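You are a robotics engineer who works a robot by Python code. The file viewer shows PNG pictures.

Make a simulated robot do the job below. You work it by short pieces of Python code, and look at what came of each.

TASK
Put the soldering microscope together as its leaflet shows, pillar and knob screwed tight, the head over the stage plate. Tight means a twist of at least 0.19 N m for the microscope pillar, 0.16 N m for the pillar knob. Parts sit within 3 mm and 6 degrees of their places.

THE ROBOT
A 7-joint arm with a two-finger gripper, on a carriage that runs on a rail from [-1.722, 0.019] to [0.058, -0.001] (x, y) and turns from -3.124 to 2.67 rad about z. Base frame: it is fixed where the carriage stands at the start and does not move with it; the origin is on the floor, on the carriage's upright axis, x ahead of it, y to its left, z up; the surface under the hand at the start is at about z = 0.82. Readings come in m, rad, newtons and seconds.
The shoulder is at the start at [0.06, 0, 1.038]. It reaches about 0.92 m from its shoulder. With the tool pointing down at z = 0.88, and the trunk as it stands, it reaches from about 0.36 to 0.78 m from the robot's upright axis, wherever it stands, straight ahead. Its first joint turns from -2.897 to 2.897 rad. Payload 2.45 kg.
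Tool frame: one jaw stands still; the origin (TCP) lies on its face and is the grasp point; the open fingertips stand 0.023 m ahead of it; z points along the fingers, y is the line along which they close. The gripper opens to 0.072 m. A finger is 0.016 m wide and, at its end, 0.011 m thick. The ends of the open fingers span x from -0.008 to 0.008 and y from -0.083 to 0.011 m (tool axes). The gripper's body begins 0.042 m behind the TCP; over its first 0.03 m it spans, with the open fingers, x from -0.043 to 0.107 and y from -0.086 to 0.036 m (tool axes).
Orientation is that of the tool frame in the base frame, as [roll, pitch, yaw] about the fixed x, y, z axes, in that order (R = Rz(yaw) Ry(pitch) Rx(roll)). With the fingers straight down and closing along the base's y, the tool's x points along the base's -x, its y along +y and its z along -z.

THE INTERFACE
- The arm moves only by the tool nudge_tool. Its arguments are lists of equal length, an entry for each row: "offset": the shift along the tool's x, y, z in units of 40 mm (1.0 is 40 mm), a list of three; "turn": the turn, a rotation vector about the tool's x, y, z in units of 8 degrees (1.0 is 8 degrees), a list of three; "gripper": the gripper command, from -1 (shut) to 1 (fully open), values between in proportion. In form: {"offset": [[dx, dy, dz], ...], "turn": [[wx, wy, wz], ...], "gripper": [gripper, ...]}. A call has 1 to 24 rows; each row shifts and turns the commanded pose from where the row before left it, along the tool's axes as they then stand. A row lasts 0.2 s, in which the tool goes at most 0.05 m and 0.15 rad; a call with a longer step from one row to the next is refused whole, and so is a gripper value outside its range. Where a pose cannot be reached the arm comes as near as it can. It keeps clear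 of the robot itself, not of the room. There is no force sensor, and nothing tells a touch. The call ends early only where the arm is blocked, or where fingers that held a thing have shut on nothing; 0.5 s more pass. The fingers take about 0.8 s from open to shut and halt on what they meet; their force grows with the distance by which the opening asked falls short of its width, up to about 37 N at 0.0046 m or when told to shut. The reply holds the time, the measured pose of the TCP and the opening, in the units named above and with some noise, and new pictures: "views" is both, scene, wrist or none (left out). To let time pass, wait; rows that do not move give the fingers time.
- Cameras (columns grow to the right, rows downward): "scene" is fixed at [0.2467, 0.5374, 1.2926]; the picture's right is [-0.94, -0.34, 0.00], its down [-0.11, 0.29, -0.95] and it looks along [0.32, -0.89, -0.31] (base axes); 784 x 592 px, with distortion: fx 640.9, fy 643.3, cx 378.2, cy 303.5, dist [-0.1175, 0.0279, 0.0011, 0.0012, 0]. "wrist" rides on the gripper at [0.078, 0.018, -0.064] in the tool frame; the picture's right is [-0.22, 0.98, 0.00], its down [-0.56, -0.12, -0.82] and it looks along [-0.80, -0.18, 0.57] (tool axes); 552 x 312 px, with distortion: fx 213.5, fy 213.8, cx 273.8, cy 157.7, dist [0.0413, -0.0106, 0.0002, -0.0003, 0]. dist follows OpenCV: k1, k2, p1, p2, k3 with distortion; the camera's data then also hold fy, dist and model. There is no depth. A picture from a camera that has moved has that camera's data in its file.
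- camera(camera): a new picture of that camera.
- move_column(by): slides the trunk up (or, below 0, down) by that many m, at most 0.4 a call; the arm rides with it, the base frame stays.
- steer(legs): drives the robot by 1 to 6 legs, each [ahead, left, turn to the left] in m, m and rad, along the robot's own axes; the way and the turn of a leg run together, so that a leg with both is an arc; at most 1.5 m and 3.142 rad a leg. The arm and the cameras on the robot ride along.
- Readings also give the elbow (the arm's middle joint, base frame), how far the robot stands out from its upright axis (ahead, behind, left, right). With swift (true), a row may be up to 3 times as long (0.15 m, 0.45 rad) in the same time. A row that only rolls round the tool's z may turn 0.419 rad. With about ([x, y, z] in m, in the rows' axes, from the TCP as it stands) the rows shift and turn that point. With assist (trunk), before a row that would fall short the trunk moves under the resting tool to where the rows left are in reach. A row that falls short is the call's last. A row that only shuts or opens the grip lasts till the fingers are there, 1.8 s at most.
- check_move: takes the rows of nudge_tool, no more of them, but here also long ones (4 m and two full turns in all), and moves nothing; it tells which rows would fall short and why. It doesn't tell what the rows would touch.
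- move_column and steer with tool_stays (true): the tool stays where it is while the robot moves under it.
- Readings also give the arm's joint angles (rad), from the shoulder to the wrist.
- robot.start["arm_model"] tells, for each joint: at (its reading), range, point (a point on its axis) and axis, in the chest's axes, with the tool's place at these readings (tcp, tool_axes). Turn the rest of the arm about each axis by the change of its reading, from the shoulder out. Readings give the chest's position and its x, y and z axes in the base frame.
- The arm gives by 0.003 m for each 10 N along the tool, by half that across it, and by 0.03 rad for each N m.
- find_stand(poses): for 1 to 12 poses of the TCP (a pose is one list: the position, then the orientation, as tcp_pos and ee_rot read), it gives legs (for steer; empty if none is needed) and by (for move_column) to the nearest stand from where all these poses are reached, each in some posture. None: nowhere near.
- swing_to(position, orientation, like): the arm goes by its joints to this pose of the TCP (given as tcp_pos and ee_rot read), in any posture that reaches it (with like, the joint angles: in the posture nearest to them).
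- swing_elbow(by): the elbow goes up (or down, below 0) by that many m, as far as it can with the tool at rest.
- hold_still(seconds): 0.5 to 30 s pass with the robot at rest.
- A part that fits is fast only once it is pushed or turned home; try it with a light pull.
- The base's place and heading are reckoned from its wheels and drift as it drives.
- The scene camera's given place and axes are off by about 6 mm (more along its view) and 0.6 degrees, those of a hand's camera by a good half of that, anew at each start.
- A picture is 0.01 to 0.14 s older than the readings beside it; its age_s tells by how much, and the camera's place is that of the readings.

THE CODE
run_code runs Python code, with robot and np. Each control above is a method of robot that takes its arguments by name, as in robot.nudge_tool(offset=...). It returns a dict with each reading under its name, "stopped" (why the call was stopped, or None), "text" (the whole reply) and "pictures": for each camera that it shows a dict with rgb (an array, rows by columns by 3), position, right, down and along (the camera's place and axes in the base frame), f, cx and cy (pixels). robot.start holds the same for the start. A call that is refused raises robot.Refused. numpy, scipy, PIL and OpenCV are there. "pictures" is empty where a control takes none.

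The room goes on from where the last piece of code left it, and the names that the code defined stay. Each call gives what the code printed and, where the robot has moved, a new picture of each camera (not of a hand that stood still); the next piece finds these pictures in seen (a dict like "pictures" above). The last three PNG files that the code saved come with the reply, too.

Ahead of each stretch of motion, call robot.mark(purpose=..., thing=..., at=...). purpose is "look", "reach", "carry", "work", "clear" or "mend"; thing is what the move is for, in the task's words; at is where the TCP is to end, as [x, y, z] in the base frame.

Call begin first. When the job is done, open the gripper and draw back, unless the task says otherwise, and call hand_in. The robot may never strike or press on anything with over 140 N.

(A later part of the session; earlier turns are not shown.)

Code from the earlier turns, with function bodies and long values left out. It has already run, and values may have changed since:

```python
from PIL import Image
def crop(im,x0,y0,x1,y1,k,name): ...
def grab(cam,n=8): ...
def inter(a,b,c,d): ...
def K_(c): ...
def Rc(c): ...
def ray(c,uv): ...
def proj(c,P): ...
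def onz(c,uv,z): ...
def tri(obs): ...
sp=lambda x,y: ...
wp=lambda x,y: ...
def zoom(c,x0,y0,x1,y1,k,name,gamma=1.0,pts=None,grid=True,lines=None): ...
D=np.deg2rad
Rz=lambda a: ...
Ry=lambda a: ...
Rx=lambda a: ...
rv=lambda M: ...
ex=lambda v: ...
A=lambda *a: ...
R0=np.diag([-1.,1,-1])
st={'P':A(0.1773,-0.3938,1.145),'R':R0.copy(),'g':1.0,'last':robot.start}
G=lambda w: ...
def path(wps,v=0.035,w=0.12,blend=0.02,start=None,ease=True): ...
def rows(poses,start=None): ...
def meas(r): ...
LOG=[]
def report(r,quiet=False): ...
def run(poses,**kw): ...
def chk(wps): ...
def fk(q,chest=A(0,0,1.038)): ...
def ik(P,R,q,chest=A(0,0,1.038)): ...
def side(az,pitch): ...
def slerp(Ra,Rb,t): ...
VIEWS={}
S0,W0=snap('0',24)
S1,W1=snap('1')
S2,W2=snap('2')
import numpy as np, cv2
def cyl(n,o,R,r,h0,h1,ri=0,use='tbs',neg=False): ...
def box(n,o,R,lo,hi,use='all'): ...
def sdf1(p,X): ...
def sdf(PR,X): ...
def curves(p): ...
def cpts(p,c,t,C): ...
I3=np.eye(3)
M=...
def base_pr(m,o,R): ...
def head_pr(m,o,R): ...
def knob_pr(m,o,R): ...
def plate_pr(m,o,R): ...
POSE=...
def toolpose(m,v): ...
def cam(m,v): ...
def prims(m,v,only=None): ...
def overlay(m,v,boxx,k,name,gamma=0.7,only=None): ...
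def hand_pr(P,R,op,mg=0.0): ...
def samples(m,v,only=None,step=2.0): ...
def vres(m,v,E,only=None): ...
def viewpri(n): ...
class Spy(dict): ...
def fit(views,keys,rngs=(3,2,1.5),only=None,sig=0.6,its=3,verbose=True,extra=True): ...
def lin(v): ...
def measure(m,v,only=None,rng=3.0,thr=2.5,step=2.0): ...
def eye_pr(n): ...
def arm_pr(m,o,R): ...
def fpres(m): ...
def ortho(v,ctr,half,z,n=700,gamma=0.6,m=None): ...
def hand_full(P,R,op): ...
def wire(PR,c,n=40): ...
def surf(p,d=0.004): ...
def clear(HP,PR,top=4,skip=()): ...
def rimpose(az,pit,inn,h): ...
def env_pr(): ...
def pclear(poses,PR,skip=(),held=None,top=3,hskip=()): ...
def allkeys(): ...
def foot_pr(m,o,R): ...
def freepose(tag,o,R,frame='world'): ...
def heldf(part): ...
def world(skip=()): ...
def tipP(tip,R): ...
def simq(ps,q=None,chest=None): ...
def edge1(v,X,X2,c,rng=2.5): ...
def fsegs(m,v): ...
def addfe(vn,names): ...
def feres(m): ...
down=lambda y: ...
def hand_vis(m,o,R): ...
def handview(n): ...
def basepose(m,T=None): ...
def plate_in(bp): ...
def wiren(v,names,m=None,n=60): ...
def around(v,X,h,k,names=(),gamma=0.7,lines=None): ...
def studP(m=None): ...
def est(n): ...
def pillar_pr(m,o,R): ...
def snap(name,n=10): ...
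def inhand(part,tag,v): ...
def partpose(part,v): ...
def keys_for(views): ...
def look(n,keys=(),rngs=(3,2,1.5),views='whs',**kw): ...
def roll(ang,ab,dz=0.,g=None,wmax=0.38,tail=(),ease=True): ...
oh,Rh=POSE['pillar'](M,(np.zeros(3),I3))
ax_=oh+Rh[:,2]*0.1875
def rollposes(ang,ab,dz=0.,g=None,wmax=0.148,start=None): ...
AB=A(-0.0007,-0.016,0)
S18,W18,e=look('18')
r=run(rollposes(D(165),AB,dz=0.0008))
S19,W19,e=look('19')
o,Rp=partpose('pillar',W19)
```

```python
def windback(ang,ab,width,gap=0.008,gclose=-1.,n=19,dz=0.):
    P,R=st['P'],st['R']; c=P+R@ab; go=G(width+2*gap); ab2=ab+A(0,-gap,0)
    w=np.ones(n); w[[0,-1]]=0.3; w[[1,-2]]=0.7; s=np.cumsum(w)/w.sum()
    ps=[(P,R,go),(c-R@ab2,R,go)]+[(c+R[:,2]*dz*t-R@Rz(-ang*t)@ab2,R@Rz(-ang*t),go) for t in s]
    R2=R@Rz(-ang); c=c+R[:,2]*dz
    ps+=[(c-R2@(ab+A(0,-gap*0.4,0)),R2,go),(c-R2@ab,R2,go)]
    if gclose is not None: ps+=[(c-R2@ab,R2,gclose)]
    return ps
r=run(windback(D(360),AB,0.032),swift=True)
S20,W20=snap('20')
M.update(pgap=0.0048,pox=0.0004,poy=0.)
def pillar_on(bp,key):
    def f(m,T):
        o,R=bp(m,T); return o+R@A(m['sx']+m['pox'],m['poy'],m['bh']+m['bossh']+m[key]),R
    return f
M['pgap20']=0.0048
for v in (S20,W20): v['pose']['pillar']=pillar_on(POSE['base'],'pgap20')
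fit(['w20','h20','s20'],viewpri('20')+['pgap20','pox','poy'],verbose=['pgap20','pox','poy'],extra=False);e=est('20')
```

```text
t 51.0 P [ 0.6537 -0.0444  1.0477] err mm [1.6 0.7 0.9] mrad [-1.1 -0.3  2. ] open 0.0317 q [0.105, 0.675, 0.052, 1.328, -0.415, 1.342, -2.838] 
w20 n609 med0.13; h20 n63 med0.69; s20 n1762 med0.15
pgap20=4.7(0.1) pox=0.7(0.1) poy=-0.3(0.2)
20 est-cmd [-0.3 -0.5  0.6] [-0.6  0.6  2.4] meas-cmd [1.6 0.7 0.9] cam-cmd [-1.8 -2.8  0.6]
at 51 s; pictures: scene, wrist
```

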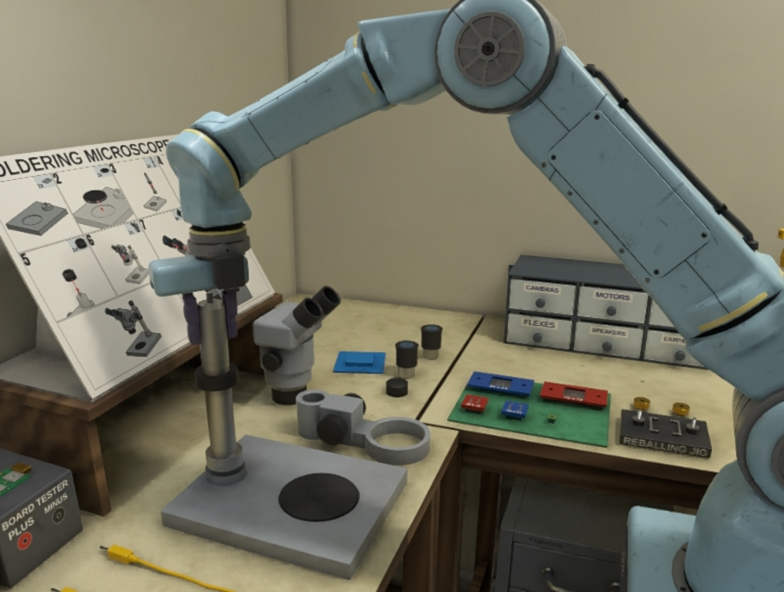

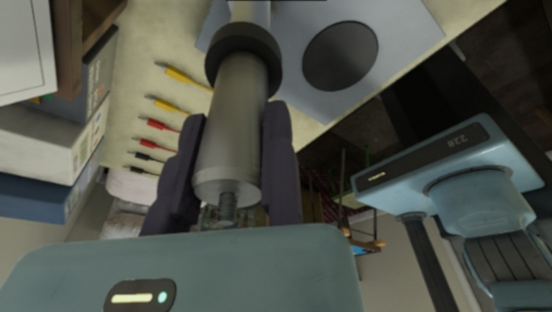

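```python
def lookp(n,g0,basefree=True):
    S,W=snap(n); k='pgap'+n; M[k]=g0; ks=[k]
    bk=['bx'+n,'by'+n,'byaw'+n]; o,R=POSE['base'](M,None); M.update(zip(bk,(o[0],o[1],rv(R)[2])))
    bp=lambda m,T,bk=bk:(A(m[bk[0]],m[bk[1]],m['zt']),Rz(m[bk[2]]))
    for v in (S,W): v['pose'].update(base=bp,plate=plate_in(bp),pillar=pillar_on(bp,k))
    fit([c+n for c in 'whs'],viewpri(n)+ks+bk,verbose=ks+bk,extra=False); est(n); return S,W
r=run(rollposes(D(360),AB,dz=0.00175))
S21,W21=lookp('21',0.003); print(M['bx'],M['by'],M['byaw'])
overlay(M,S21,(190,420,265,495),10,'b.png',0.7);
```

```text
t 56.2 P [ 0.6756 -0.0226  1.0452] err mm [-0.   1.2 -0.6] mrad [ 1.2  0.  -1.3] open 0.0317 q [-0.368, 0.871, -0.84, 1.215, 0.169, 1.566, 0.126] 
t 60.5 P [ 0.6531 -0.0452  1.0455] err mm [ 1.  -0.1  0.5] mrad [-0.8 -3.3  2. ] open 0.0317 q [-0.543, 1.241, -1.639, 1.332, 0.539, 2.112, 2.327] 
w21 n592 med0.13; h21 n37 med0.54; s21 n1546 med0.15
pgap21=3.0(0.1) bx21=572.1(0.1) by21=-32.0(0.1) byaw21=-10.6(0.6)
21 est-cmd [-0.4 -0.4  0.7] [ 0.4 -0.1  0.8] meas-cmd [ 1.  -0.1  0.5] cam-cmd [-1.7 -1.1  0.7]
0.5722309754888523 -0.03202943911769643 -0.011583928187715269
at 61 s; pictures: scene, wrist, b.png
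```

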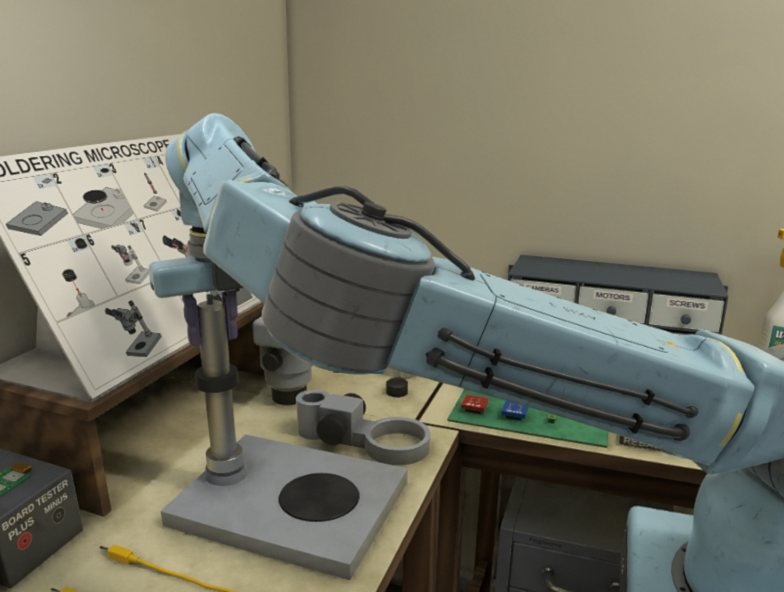

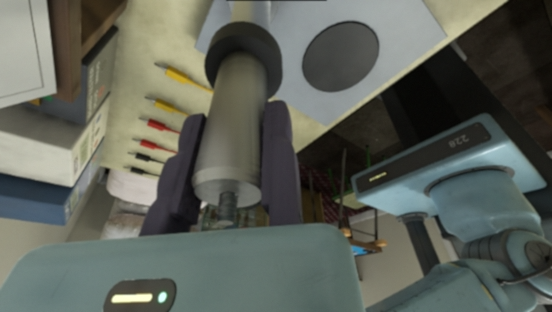

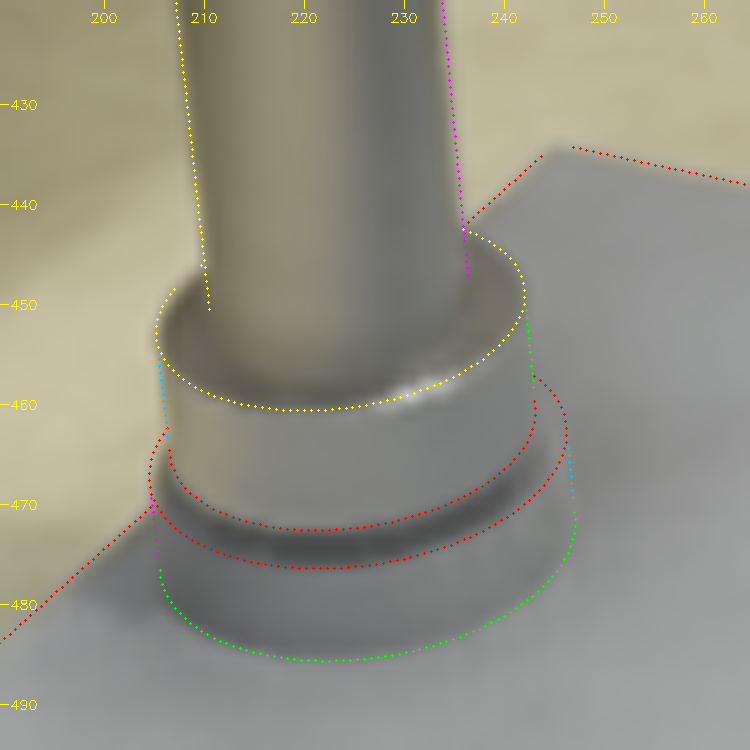

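```python
r=run(windback(D(360),AB,0.032,gclose=G(0.029)),swift=True)
r=run(rollposes(D(360),AB,dz=0.00175))
S22,W22=lookp('22',0.0013)
overlay(M,S22,(190,420,265,495),10,'b.png',0.7);
```

```text
t 66.1 P [ 0.6525 -0.0435  1.047 ] err mm [0.4 1.6 2. ] mrad [-2.4 -1.8  5. ] open 0.0317 q [0.105, 0.675, 0.052, 1.328, -0.417, 1.344, -2.84] 
t 71.4 P [ 0.6754 -0.0244  1.0467] err mm [-0.2 -0.6  2.7] mrad [ 1.3 -2.2 -2.3] open 0.0317 q [-0.37, 0.871, -0.845, 1.215, 0.171, 1.571, 0.124] 
t 75.8 P [ 0.6513 -0.0457  1.0461] err mm [-0.8 -0.6  2.8] mrad [-1.9  0.3  3. ] open 0.0317 q [-0.543, 1.239, -1.634, 1.333, 0.541, 2.105, 2.328] 
w22 n584 med0.12; h22 n39 med0.61; s22 n1550 med0.14
pgap22=1.1(0.1) bx22=572.1(0.1) by22=-32.1(0.1) byaw22=-11.0(0.6)
22 est-cmd [-0.7 -0.3  2.8] [-0.3 -0.4  3.2] meas-cmd [-0.8 -0.6  2.8] cam-cmd [-2.5 -2.   2.3]
at 76 s; pictures: scene, wrist, b.png
```

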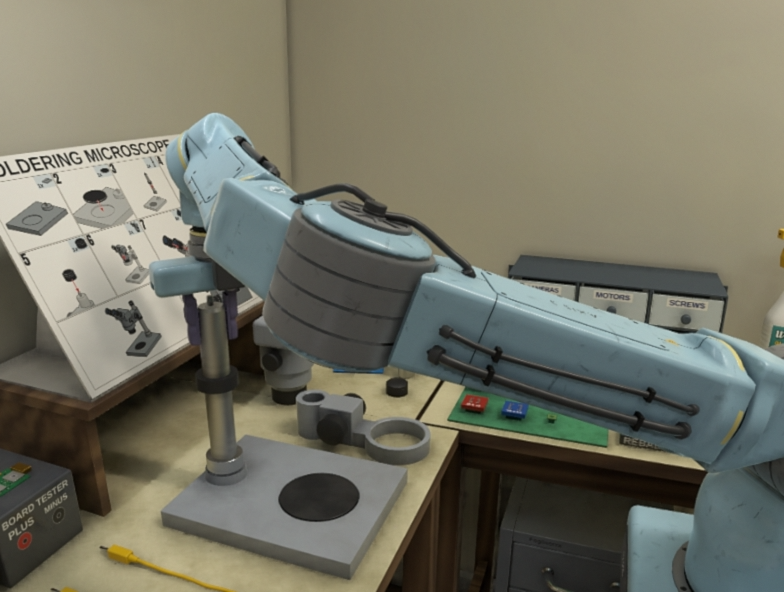

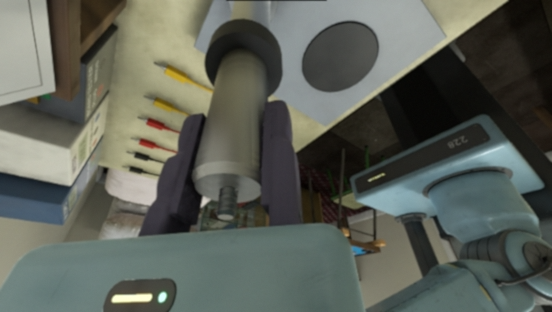

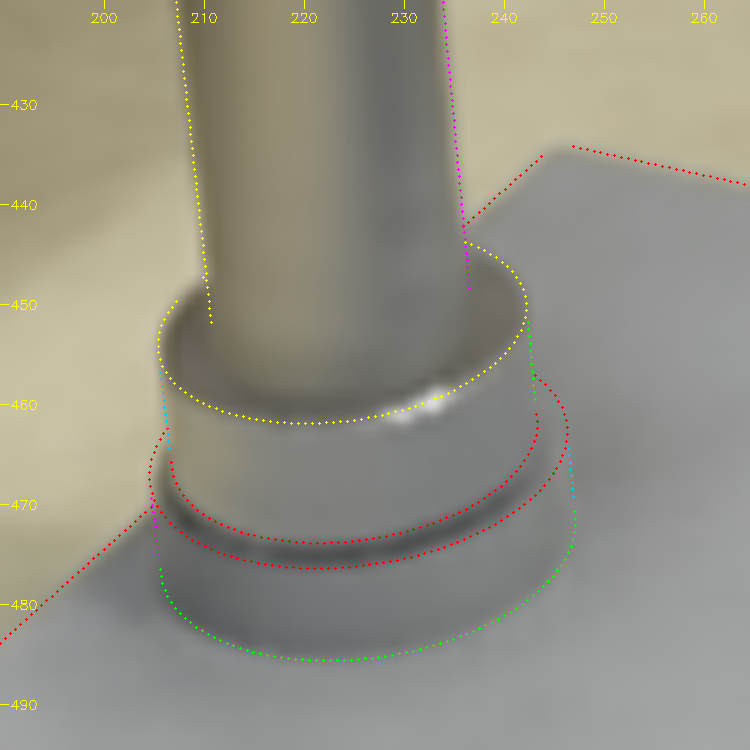

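```python
r=run(windback(D(360),AB,0.032,gclose=G(0.029)),swift=True)
S23,W23=lookp('23',0.0011)
r=run(rollposes(D(135),AB,dz=0.0012))
S24,W24=lookp('24',0.0005)
overlay(M,S24,(190,420,265,495),10,'b.png',0.7);
```

```text
t 81.3 P [ 0.6537 -0.0443  1.0474] err mm [1.6 0.8 4.1] mrad [-2.2 -3.4  9. ] open 0.0317 q [0.096, 0.675, 0.035, 1.332, -0.403, 1.337, -2.848] 
w23 n606 med0.14; h23 n63 med0.67; s23 n1772 med0.15
pgap23=1.2(0.1) bx23=572.2(0.1) by23=-32.0(0.1) byaw23=-11.7(0.6)
23 est-cmd [-0.2 -0.7  3.6] [-0.8  0.2  8.5] meas-cmd [1.6 0.8 4.1] cam-cmd [-0.6 -1.7  5.2]
t 85.1 P [ 0.6606 -0.0179  1.0463] err mm [-0.2 -1.1  4.2] mrad [-0.4 -0.   3.2] open 0.0317 q [-0.279, 0.756, -0.565, 1.292, -0.005, 1.431, -0.77] 
w24 n617 med0.22; h24 n41 med0.43; s24 n1791 med0.17
pgap24=0.4(0.1) bx24=572.1(0.1) by24=-32.0(0.1) byaw24=-12.1(0.7)
24 est-cmd [-0.1 -0.5  4. ] [ 1.6 -1.5  3.2] meas-cmd [-0.2 -1.1  4.2] cam-cmd [-0.1  1.9  2.4]
at 85 s; pictures: scene, wrist, b.png
```

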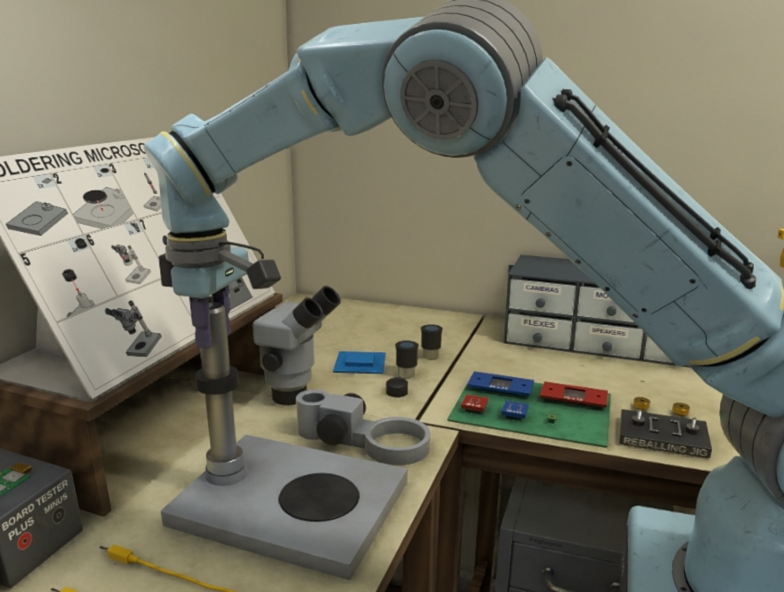

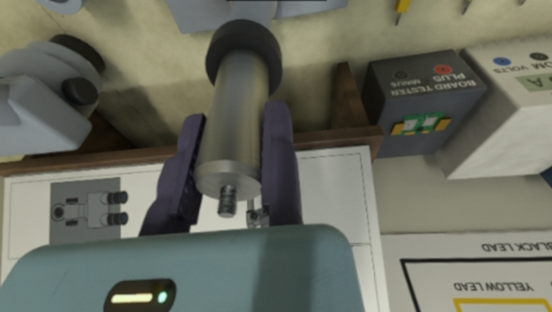

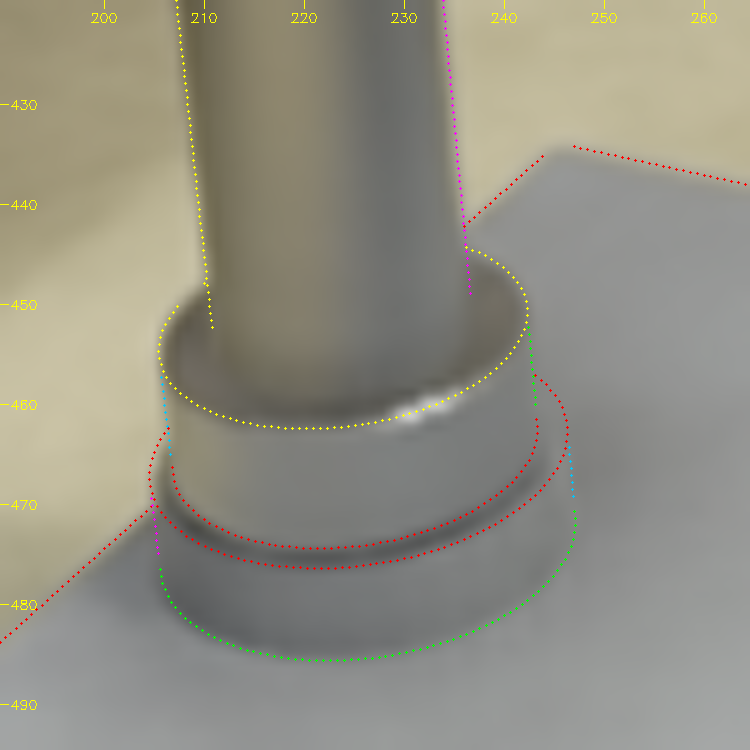

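```python
def yawlag(n):
    v=VIEWS['w'+n];P,R=toolpose(M,v); return rv(R@v['Rcmd'].T)[2]*1e3
nn=25
for i in range(4):
    r=run(rollposes(D(30),AB,dz=0.0002))
    S,W=lookp(str(nn),0.0002); nn+=1
    if yawlag(str(nn-1))>8.5 or abs(M['byaw%d'%(nn-1)]-M['byaw'])>0.005: break
overlay(M,S,(190,420,265,495),10,'b.png',0.7);
```

```text
t 86.5 P [ 0.6694 -0.0176  1.0467] err mm [0.4 0.6 4.8] mrad [0.4 2.1 7.6] open 0.0317 q [-0.326, 0.808, -0.691, 1.25, 0.073, 1.492, -0.332] 
w25 n1192 med0.19; h25 n28 med0.60; s25 n1787 med0.16
pgap25=0.3(0.1) bx25=572.1(0.1) by25=-32.1(0.1) byaw25=-11.9(0.7)
25 est-cmd [ 0.1 -0.7  4. ] [1.7 1.  7.1] meas-cmd [0.4 0.6 4.8] cam-cmd [0.5 0.7 4.5]
t 87.8 P [ 0.6765 -0.0215  1.0447] err mm [1.1 1.9 3. ] mrad [ 2.5 -0.2  7.2] open 0.0317 q [-0.375, 0.873, -0.852, 1.216, 0.176, 1.571, 0.082] 
w26 n921 med0.17; h26 n19 med0.49; s26 n1777 med0.15
pgap26=0.1(0.1) bx26=572.1(0.1) by26=-32.1(0.1) byaw26=-11.1(0.7)
26 est-cmd [ 0.1 -0.7  4. ] [ 1.1 -0.1  6.5] meas-cmd [1.1 1.9 3. ] cam-cmd [1.1 0.9 3.5]
t 89.1 P [ 0.6795 -0.0307  1.0467] err mm [1.2 0.5 5.2] mrad [-0.   0.6  6.8] open 0.0317 q [-0.403, 0.929, -0.979, 1.197, 0.255, 1.642, 0.511] 
w27 n783 med0.19; h27 n25 med0.36; s27 n1794 med0.15
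pgap27=0.0(0.1) bx27=572.2(0.1) by27=-32.1(0.1) byaw27=-11.3(0.6)
27 est-cmd [ 0.1 -0.8  4.2] [ 1.3 -0.2  7.5] meas-cmd [1.2 0.5 5.2] cam-cmd [ 1.5 -2.3  3.8]
t 90.4 P [ 0.678  -0.0392  1.0466] err mm [1.1 0.2 5.3] mrad [ 0.6 -3.2  9.4] open 0.0317 q [-0.433, 0.981, -1.112, 1.204, 0.332, 1.71, 0.934] 
w28 n1054 med0.19; h28 n20 med0.33; s28 n1789 med0.14
pgap28=-0.1(0.1) bx28=572.2(0.1) by28=-32.1(0.1) byaw28=-11.1(0.6)
28 est-cmd [ 0.  -0.8  4.2] [ 1.4 -0.8 12.5] meas-cmd [1.1 0.2 5.3] cam-cmd [ 1.3 -2.6  4.7]
at 90 s; pictures: scene, wrist, b.png
```

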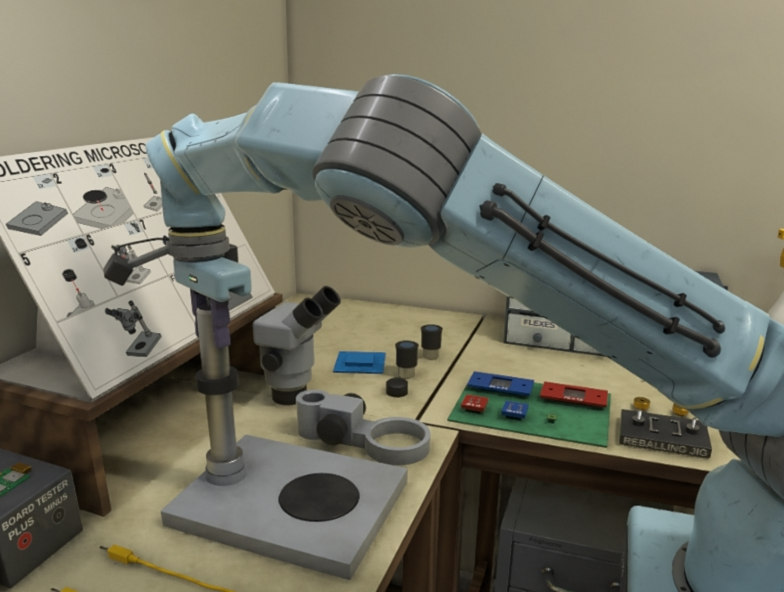

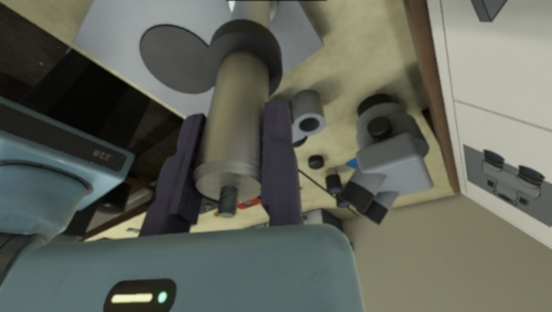

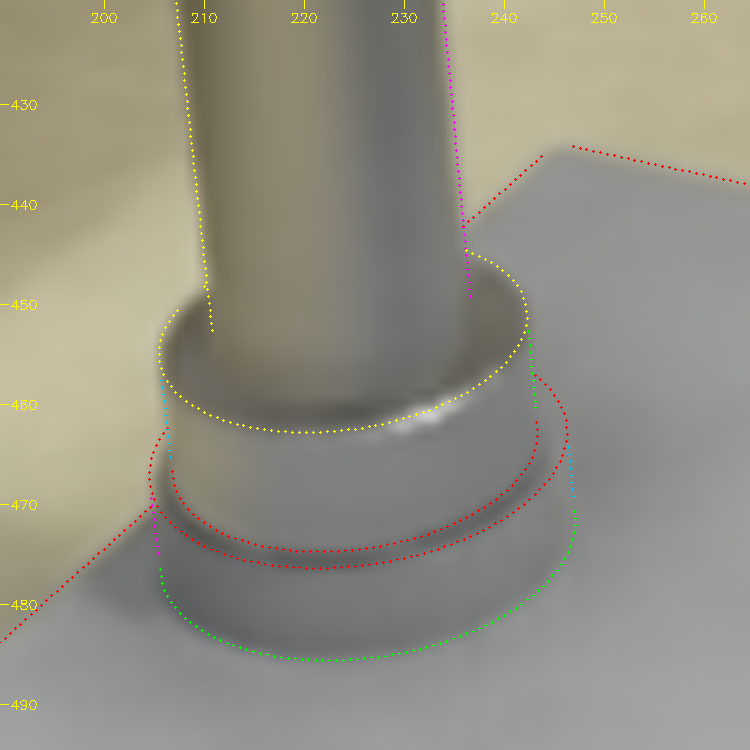

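```python
r=run(rollposes(D(12),AB,wmax=0.08))
S,W=lookp(str(nn),0.0); nn+=1
```

```text
t 91.5 P [ 0.6759 -0.041   1.0459] err mm [0.7 1.3 4.6] mrad [ 0.4 -1.1  5.9] open 0.0317 q [-0.449, 1.016, -1.19, 1.213, 0.375, 1.758, 1.087] 
w29 n1139 med0.23; h29 n26 med0.28; s29 n1784 med0.15
pgap29=-0.2(0.1) bx29=572.1(0.1) by29=-32.1(0.1) byaw29=-10.5(0.6)
29 est-cmd [-0.1 -0.8  4.1] [ 1.3 -0.9  6.4] meas-cmd [0.7 1.3 4.6] cam-cmd [-0.8 -1.1  3.3]
at 92 s; pictures: scene, wrist
```

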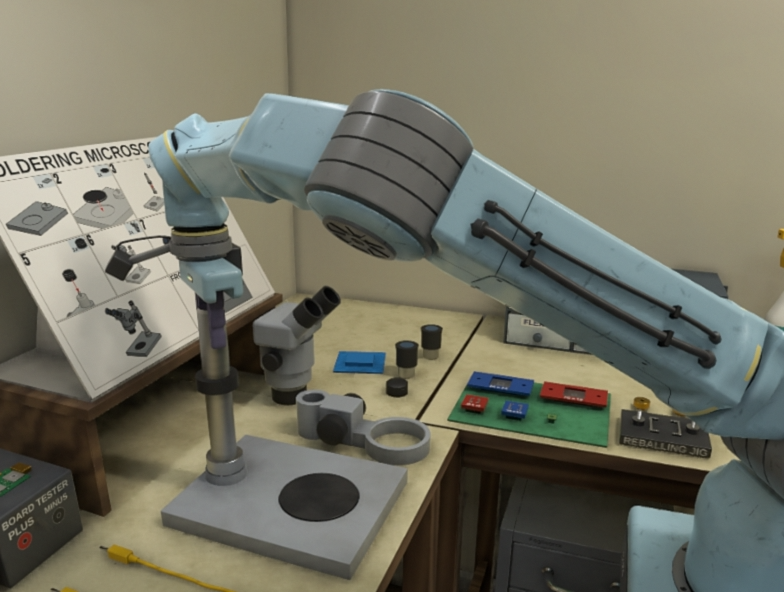

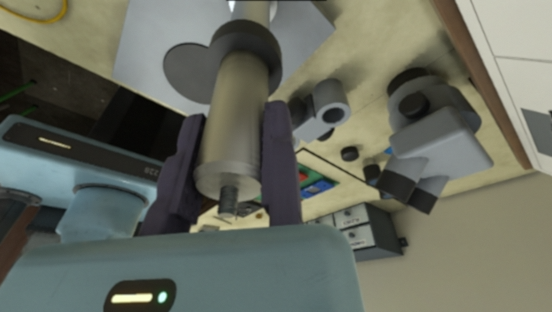

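```python
def strip(ns,bx,k,name,gamma=0.6,kind='w'):
    Image.fromarray(np.hstack([zoom(VIEWS[kind+str(n)],*bx,k,None,gamma,grid=False) for n in ns])).save(name)
strip(range(23,30),(210,178,246,222),7,'a.png',0.5)
strip(range(23,30),(190,10,290,222),2.5,'b.png',0.6)
for l in LOG[-8:]: print(l[2]['joint angles'],l[2]['ee_rot'])
```

```text
[-0.543, 1.239, -1.634, 1.333, 0.541, 2.105, 2.328] [3.14, -0.001, -0.73]
[0.096, 0.675, 0.035, 1.332, -0.403, 1.337, -2.848] [-3.141, -0.004, -0.724]
[-0.279, 0.756, -0.565, 1.292, -0.005, 1.431, -0.77] [3.142, 0.0, -3.086]
[-0.326, 0.808, -0.691, 1.25, 0.073, 1.492, -0.332] [-3.141, -0.002, 2.678]
[-0.375, 0.873, -0.852, 1.216, 0.176, 1.571, 0.082] [3.14, -0.002, 2.154]
[-0.403, 0.929, -0.979, 1.197, 0.255, 1.642, 0.511] [-3.141, 0.0, 1.63]
[-0.433, 0.981, -1.112, 1.204, 0.332, 1.71, 0.934] [3.139, -0.002, 1.109]
[-0.449, 1.016, -1.19, 1.213, 0.375, 1.758, 1.087] [3.141, -0.001, 0.896]
at 92 s; pictures: a.png, b.png
```

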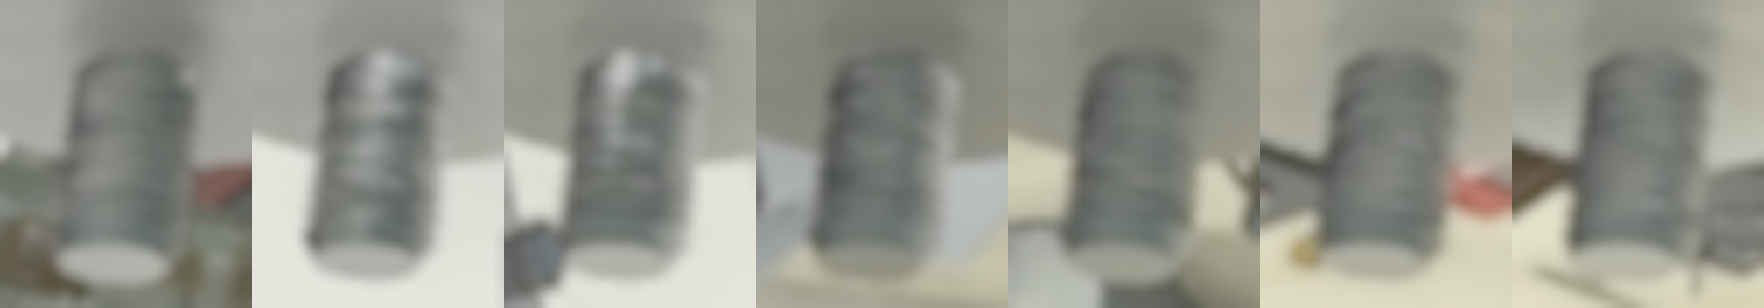

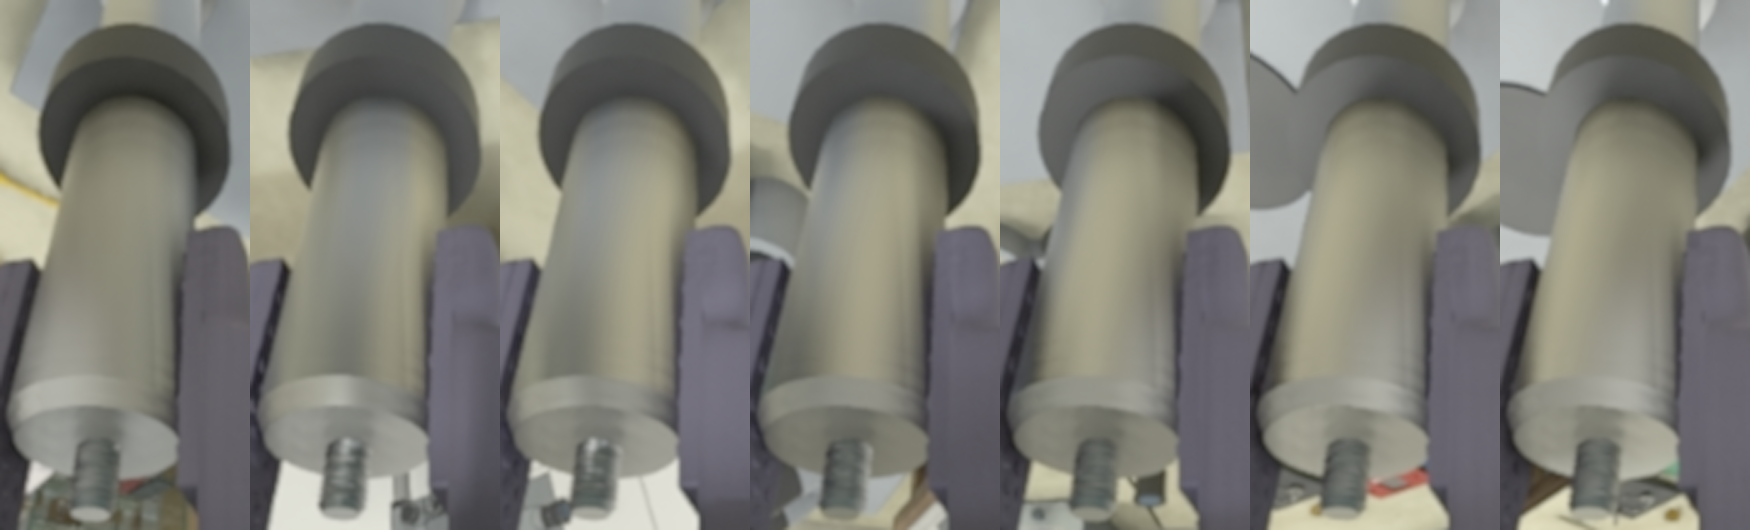

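```python
for i in range(3):
    r=run(rollposes(D(30),AB,dz=0.0001))
    S,W=lookp(str(nn),-0.0002); nn+=1
    if yawlag(str(nn-1))>14 or abs(M['byaw%d'%(nn-1)]-M['byaw'])>0.005: break
print(r['text'])
```

```text
t 92.8 P [ 0.6695 -0.0467  1.045 ] err mm [0.8 0.7 3.8] mrad [ 0.9 -0.7  6.5] open 0.0317 q [-0.482, 1.072, -1.325, 1.246, 0.443, 1.838, 1.499] 
w30 n1212 med0.18; h30 n55 med0.40; s30 n1761 med0.14
pgap30=-0.6(0.1) bx30=572.1(0.1) by30=-32.1(0.1) byaw30=-11.0(0.6)
30 est-cmd [-0.1 -0.9  3.9] [0.8 0.3 7.4] meas-cmd [0.8 0.7 3.8] cam-cmd [ 0.6 -1.8  3.9]
t 94.2 P [ 0.6616 -0.0488  1.044 ] err mm [ 1.1 -0.2  2.9] mrad [-0.7 -0.9  5.1] open 0.0317 q [-0.515, 1.155, -1.485, 1.288, 0.508, 1.962, 1.89] 
w31 n888 med0.15; h31 n58 med0.29; s31 n1720 med0.14
pgap31=-0.6(0.1) bx31=572.2(0.1) by31=-32.0(0.1) byaw31=-10.4(0.6)
31 est-cmd [-0.3 -0.6  4. ] [0.7 0.2 3.7] meas-cmd [ 1.1 -0.2  2.9] cam-cmd [-0.7 -0.2  4.2]
t 95.5 P [ 0.6538 -0.0456  1.046 ] err mm [1. 0. 5.] mrad [-1.7 -1.2 15.7] open 0.0317 q [-0.539, 1.229, -1.613, 1.326, 0.539, 2.082, 2.286] 
w32 n635 med0.15; h32 n40 med0.90; s32 n1537 med0.14
pgap32=-0.5(0.1) bx32=572.1(0.1) by32=-32.1(0.1) byaw32=-10.5(0.6)
32 est-cmd [ 0.1 -0.8  4.2] [-0.  -0.5 16.5] meas-cmd [1. 0. 5.] cam-cmd [-0.6 -1.1  4.2]
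clock: 95.5
tcp_pos: [0.6538, -0.0456, 1.046]
ee_rot: [3.141, -0.002, -0.665]
opening: 0.0317
joint angles: [-0.539, 1.229, -1.613, 1.326, 0.539, 2.082, 2.286]
elbow: [0.4053, 0.1648, 1.1777]
joints allow a turn about the tool's z of: [1.222, -6.283]
trunk travel left (down, up): [-0.521, 0.069]
robot x, y, heading: [-0.0025, -0.0012, 0.003]
stands out: [0.729, 1.933, 0.241, 0.219]
chest position: [0.0, -0.0004, 1.0388]
chest axes: [[1.0, 0.0, 0.0], [0.0, 1.0, 0.0001], [0.0, -0.0001, 1.0]]
at 96 s; pictures: scene, wrist
```

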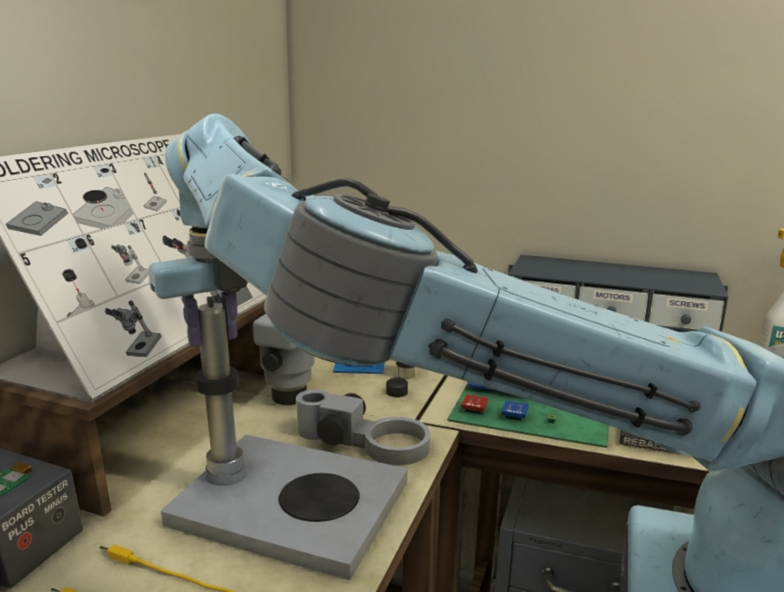

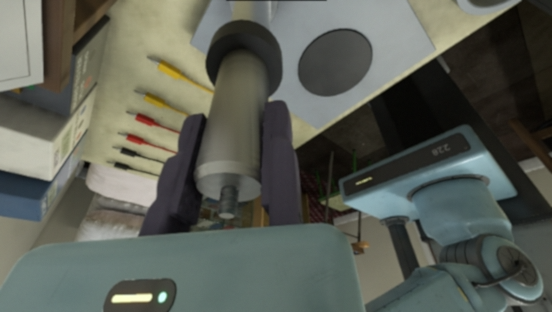

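```python
r=run(rollposes(D(12),AB,wmax=0.08))
S,W=lookp(str(nn),-0.0005); nn+=1
```

```text
t 96.8 P [ 0.6514 -0.0433  1.0437] err mm [1.1 0.  2.7] mrad [ 0.2 -1.9 13.1] open 0.0317 q [-0.546, 1.26, -1.663, 1.34, 0.546, 2.14, 2.449] 
w33 n569 med0.12; h33 n34 med0.35; s33 n1486 med0.15
pgap33=-0.6(0.1) bx33=572.1(0.1) by33=-32.0(0.1) byaw33=-10.7(0.6)
33 est-cmd [-0.2 -0.6  4.1] [-0.3 -0.1 11.1] meas-cmd [1.1 0.  2.7] cam-cmd [-1.7 -1.3  4. ]
at 97 s; pictures: scene, wrist
```

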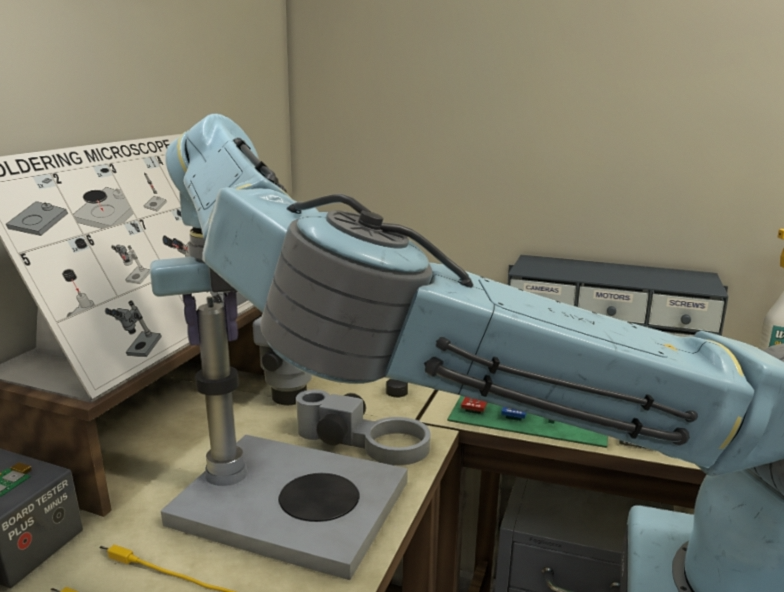

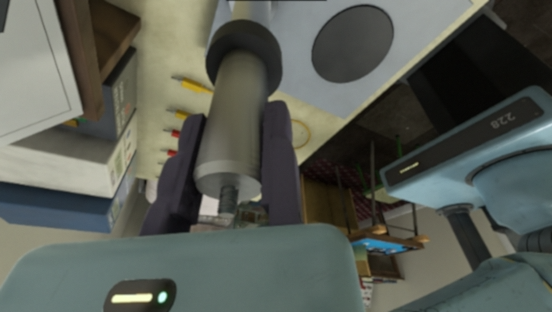

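```python
def fklag(k=12):
    for Pc,Rc_,r_ in LOG[-k:]:
        P,R,_=fk(np.array(r_['joint angles'])); Pm,Rm=meas(r_); print(r_['clock'],'fk-cmd %.1f meas-cmd %.1f'%(rv(R@Rc_.T)[2]*1e3,rv(Rm@Rc_.T)[2]*1e3),np.round((P-Pc)*1e3,1))
r=run([(st['P'],st['R'],-1.)]+rollposes(D(14),AB,wmax=0.08,g=-1.))
S,W=lookp(str(nn),-0.0005); nn+=1
fklag(20)
```

```text
t 98.3 P [ 0.6485 -0.0406  1.0453] err mm [ 0.4 -0.5  4.3] mrad [-1.2  0.1 24.5] open 0.0317 q [-0.552, 1.295, -1.719, 1.351, 0.548, 2.206, 2.625] 
w34 n522 med0.10; h34 n37 med0.30; s34 n1375 med0.15
pgap34=-0.6(0.1) bx34=572.1(0.1) by34=-32.0(0.1) byaw34=-10.8(0.6)
34 est-cmd [-0.1 -0.9  4.2] [-0.8  0.2 24.2] meas-cmd [ 0.4 -0.5  4.3] cam-cmd [-0.7 -1.4  4.1]
40.6 fk-cmd -0.1 meas-cmd 1.2 [-0.1  0.   2.1]
45.3 fk-cmd -7.8 meas-cmd -9.0 [0.2 0.5 0.9]
51.0 fk-cmd 2.6 meas-cmd 2.0 [0.4 0.5 1.9]
56.2 fk-cmd -1.1 meas-cmd -1.3 [ 0.1 -0.9 -0.1]
60.5 fk-cmd 1.5 meas-cmd 2.0 [0.1 0.9 1.8]
66.1 fk-cmd 4.4 meas-cmd 5.0 [0.1 0.3 3.6]
71.4 fk-cmd -3.4 meas-cmd -2.3 [-0.3 -0.7  2.6]
75.8 fk-cmd 5.0 meas-cmd 3.0 [0.3 0.7 2.8]
81.3 fk-cmd 5.9 meas-cmd 9.0 [-0.1 -0.1  4. ]
85.1 fk-cmd 2.6 meas-cmd 3.2 [0.1 0.3 4.7]
86.5 fk-cmd 6.6 meas-cmd 7.6 [-0.  -0.4  4.7]
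87.8 fk-cmd 6.9 meas-cmd 7.2 [ 0.1 -0.1  4.9]
89.1 fk-cmd 9.2 meas-cmd 6.8 [0.6 1.4 4.3]
90.4 fk-cmd 10.9 meas-cmd 9.4 [0.5 1.6 4.9]
91.5 fk-cmd 4.7 meas-cmd 5.9 [0.1 0.6 3.8]
92.8 fk-cmd 8.7 meas-cmd 6.5 [0.5 1.2 4.9]
94.2 fk-cmd 4.0 meas-cmd 5.1 [0.8 0.9 4. ]
95.5 fk-cmd 15.4 meas-cmd 15.7 [1.1 0.3 3.8]
96.8 fk-cmd 11.5 meas-cmd 13.1 [1.  0.4 3.8]
98.3 fk-cmd 26.7 meas-cmd 24.5 [1.1 0.1 4.5]
at 98 s; pictures: scene, wrist
```

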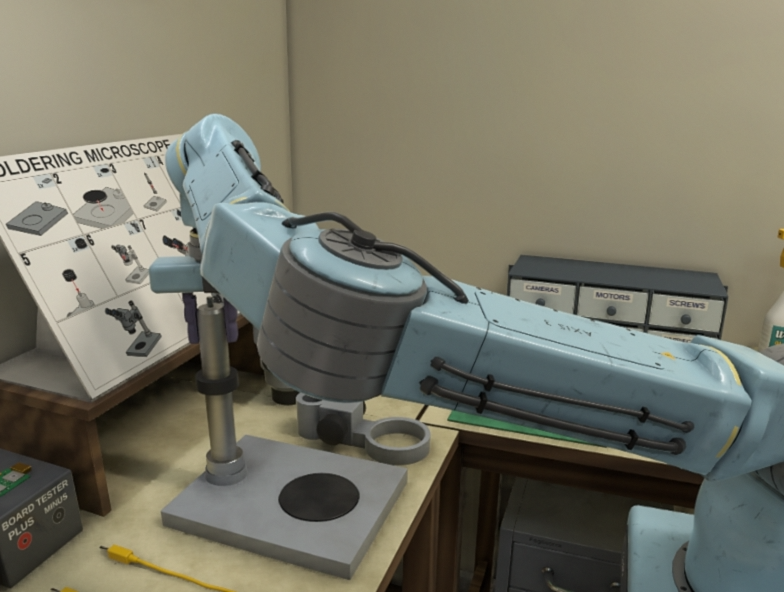

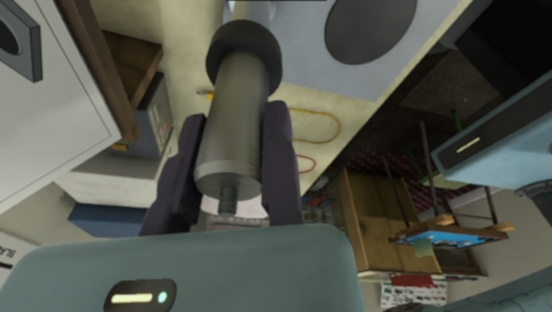

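```python
robot.mark(purpose='clear',thing='microscope pillar',at=(st['P']+A(0,0,0.07)).tolist())
r=run([(st['P'],st['R'],G(0.05))])
S,W=lookp(str(nn),-0.0005); nn+=1
fklag(2)
ims=[around(v,A(M['ax']-0.05,M['ay'],M['zt']+0.03),h,k) for v,h,k in ((S0,75,5),(W1,93,4.033))]
Image.fromarray(np.hstack([i[:750] for i in ims])).save('a.png')
```

```text
t 99.1 P [ 0.6487 -0.0384  1.045 ] err mm [0.6 1.7 4. ] mrad [-3.4 -2.2  5.5] open 0.0496 q [-0.553, 1.299, -1.724, 1.354, 0.548, 2.213, 2.641] 
w35 n524 med0.12; h35 n38 med0.32; s35 n1378 med0.15
pgap35=-0.6(0.1) bx35=572.1(0.1) by35=-32.0(0.1) byaw35=-10.6(0.6)
35 est-cmd [-0.7  0.2  4.2] [-1.1 -0.2  5.6] meas-cmd [0.6 1.7 4. ] cam-cmd [-2.1 -0.5  4.2]
98.3 fk-cmd 26.7 meas-cmd 24.5 [1.1 0.1 4.5]
99.1 fk-cmd 4.0 meas-cmd 5.5 [0.5 0.4 4. ]
at 99 s; pictures: scene, wrist, a.png
```

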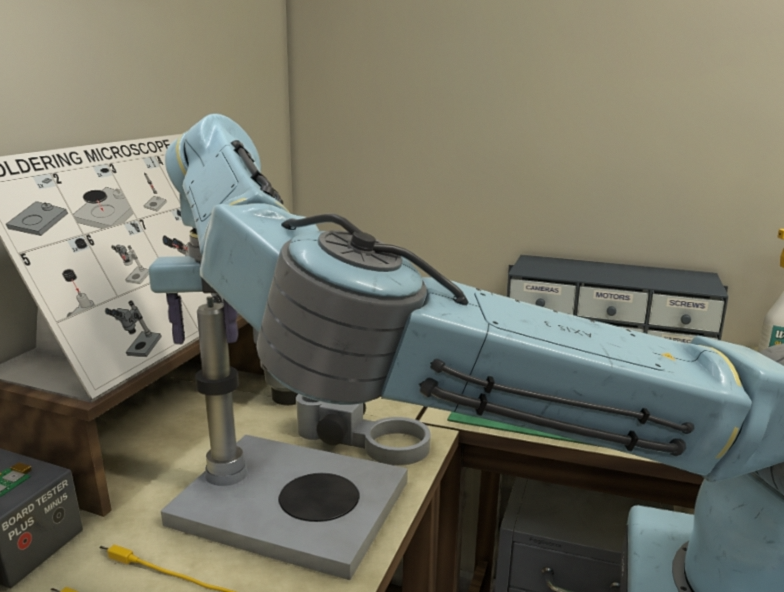

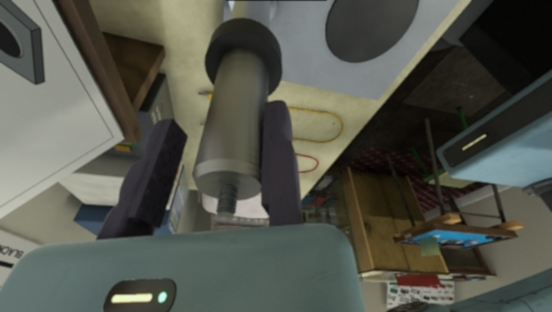

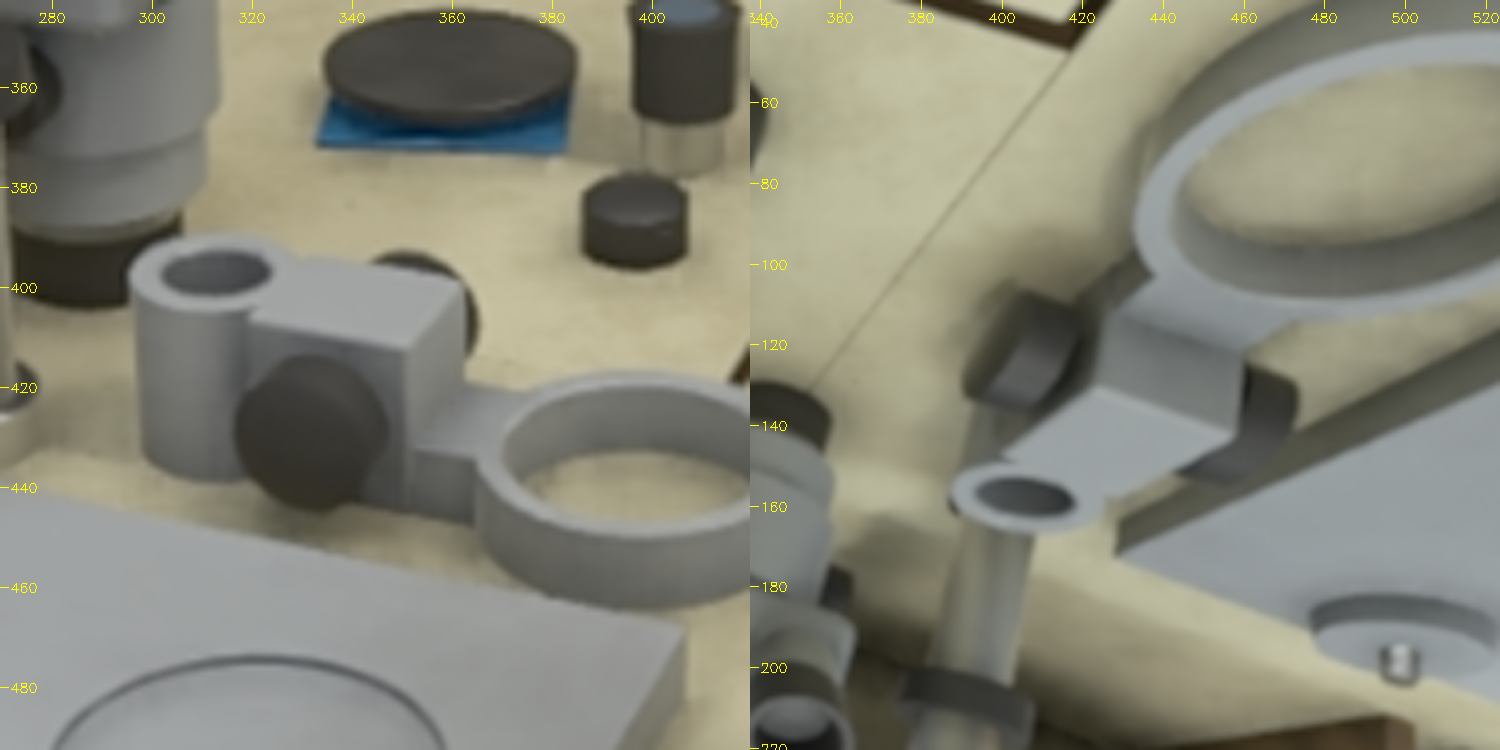

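```python
def reanchor(n,rot=True):
    P,R=toolpose(M,VIEWS['w'+str(n)]); st['P']=P.copy()
    if rot: st['R']=Rz(rv(R@st['R'].T)[2])@st['R']
reanchor(nn-1)
M['pgap']=-0.0006
POSE['pillar']=pillar_on(POSE['base'],'pgap')
c=cam(M,W2);P,R=toolpose(M,W2)
for uv in [(195.3,113.8),(208.6,132),(167,214),(187.5,225)]:
    o=R.T@(c['position']-P);d=R.T@ray(c,uv);print(o+d*(-0.0369-o[1])/d[1])
ao,aR=POSE['arm'](M,None); Rga=down(M['ayaw'])
Pga=ao+aR@A(-0.078,0.0202,0.023+0.002)
y0=rv(st['R']@R0.T)[2]-2*np.pi; print(np.rad2deg(y0))
P=st['P']; Pup=P+st['R'][:,1]*0.008
Ppre=ao+aR@A(-0.081,0.028,0.023+0.07)
wps=[(Pup+A(0,0,0.006),None,G(0.05),0.01),(Pup+A(0,0,0.072),down(y0+D(8)),None,0.035),(A(0.60,-0.09,1.115),down(y0+D(110)),None),(A(0.55,-0.16,1.06),down(D(-25)),None),(Ppre,Rga,G(0.056),0.04)]
ps=path(wps,w=0.28);print(len(ps));pclear(ps,world()); print(simq(ps)[::4])
```

```text
[ 0.0082 -0.0369  0.0226]
[-0.0068 -0.0369  0.0229]
[ 0.0074 -0.0369 -0.0315]
[-0.0071 -0.0369 -0.0313]
-244.67822770475544
22
[ 0.645 -0.041  1.047] f1-pillar 2.9, f1b-pillar 3.0, body-pillar 13.1
[ 0.641 -0.043  1.061] f1-pillar 7.5, f1b-pillar 7.5, f2-pillar 10.7
[ 0.64  -0.043  1.092] f1-pillar 9.0, f2-pillar 9.9, f1b-pillar 20.2
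[ 0.638 -0.046  1.114] f2-pillar 19.3, f1-pillar 22.7, f1b-pillar 37.9
[ 0.633 -0.052  1.117] f2-pillar 17.8, f1-pillar 29.3, f1b-pillar 40.8
[ 0.626 -0.059  1.116] f2-pillar 17.5, f1-pillar 29.5, f1b-pillar 40.5
[ 0.62  -0.066  1.116] f2-pillar 28.6, f1-pillar 33.3, f2b-pillar 40.1
[ 0.614 -0.073  1.116] f2-pillar 33.3, f1-pillar 39.9, f2b-pillar 42.9
[ 0.608 -0.081  1.115] f1-pillar 48.3, f1b-pillar 51.5, f2b-pillar 51.5
[ 0.602 -0.088  1.115] f1b-pillar 54.9, f1-pillar 57.4, f2b-pillar 69.1
[ 0.595 -0.097  1.11 ] f1b-pillar 63.8, f1-pillar 66.6, body-pillar 75.8
[ 0.588 -0.107  1.102] body-pillar 68.0, f1b-pillar 72.9, f1-pillar 76.4
[ 0.581 -0.117  1.094] cam-pillar 68.7, body-pillar 72.2, f1b-pillar 83.3
[ 0.574 -0.126  1.086] cam-pillar 67.8, body-pillar 77.1, strut-pillar 84.7
[ 0.567 -0.136  1.079] cam-pillar 87.2, flange-pillar 89.5, body-pillar 92.8
[ 0.56  -0.146  1.071] f1-head 89.3, flange-pillar 99.7, f1b-head 100.3
[ 0.553 -0.156  1.061] f1-head 87.1, f1b-head 99.0, f2-head 106.9
[ 0.548 -0.162  1.036] f1-head 79.8, f2-head 86.0, f1b-head 86.1
[ 0.546 -0.167  0.998] f2-head 65.6, f2b-head 71.9, motor-head 74.4
[ 0.543 -0.171  0.96 ] motor-head 52.1, body-head 59.3, f2b-head 60.7
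[ 0.54  -0.174  0.926] f1-arm 27.6, f2-arm 27.6, body-head 47.2
[ 0.539 -0.175  0.913] f1-arm 15.0, f2-arm 15.0, f1b-arm 38.0
[[-0.5573  1.293  -1.7222  1.367   0.5411  2.2105  2.6317  0.    ]
 [-0.541   1.0722 -1.5889  1.2923  0.3588  2.1285  2.2677  0.    ]
 [-0.5083  0.8496 -1.2921  1.3928  0.2525  1.7908  1.4086  0.    ]
 [-0.3725  0.6655 -0.9744  1.5214  0.133   1.4941  0.512   0.    ]
 [-0.1413  0.5572 -0.6601  1.6459  0.0293  1.2589 -0.4323  0.    ]
 [ 0.0521  0.6981 -0.4221  1.809   0.1902  0.84   -0.8707  0.    ]]
at 99 s; pictures: none, as the robot has not moved
```

```python
robot.mark(purpose='reach',thing='focus arm',at=Pga.tolist())
wps[1]=(Pup+A(0,0,0.076),down(y0+D(4)),None,0.03)
ps=path(wps,w=0.28);print(len(ps))
r=run(ps,swift=True)
S,W,e=look(str(nn)); nn+=1
overlay(M,W,(0,0,552,230),2.8,'a.png',0.7);
```

```text
23
t 104.3 P [ 0.5412 -0.1746  0.9119] err mm [ 1.8  0.8 -1.1] mrad [ 1.6  4.  -4.1] open 0.0567 q [0.068, 0.721, -0.405, 1.812, 0.204, 0.813, -0.904] 
w36 n1502 med0.27; h36 n29 med0.82; s36 n1555 med0.16

36 est-cmd [ 0.9 -0.3 -0.8] [ 2.5  2.9 -4.7] meas-cmd [ 1.8  0.8 -1.1] cam-cmd [ 1.2  1.2 -1.5]
at 104 s; pictures: scene, wrist, a.png
```

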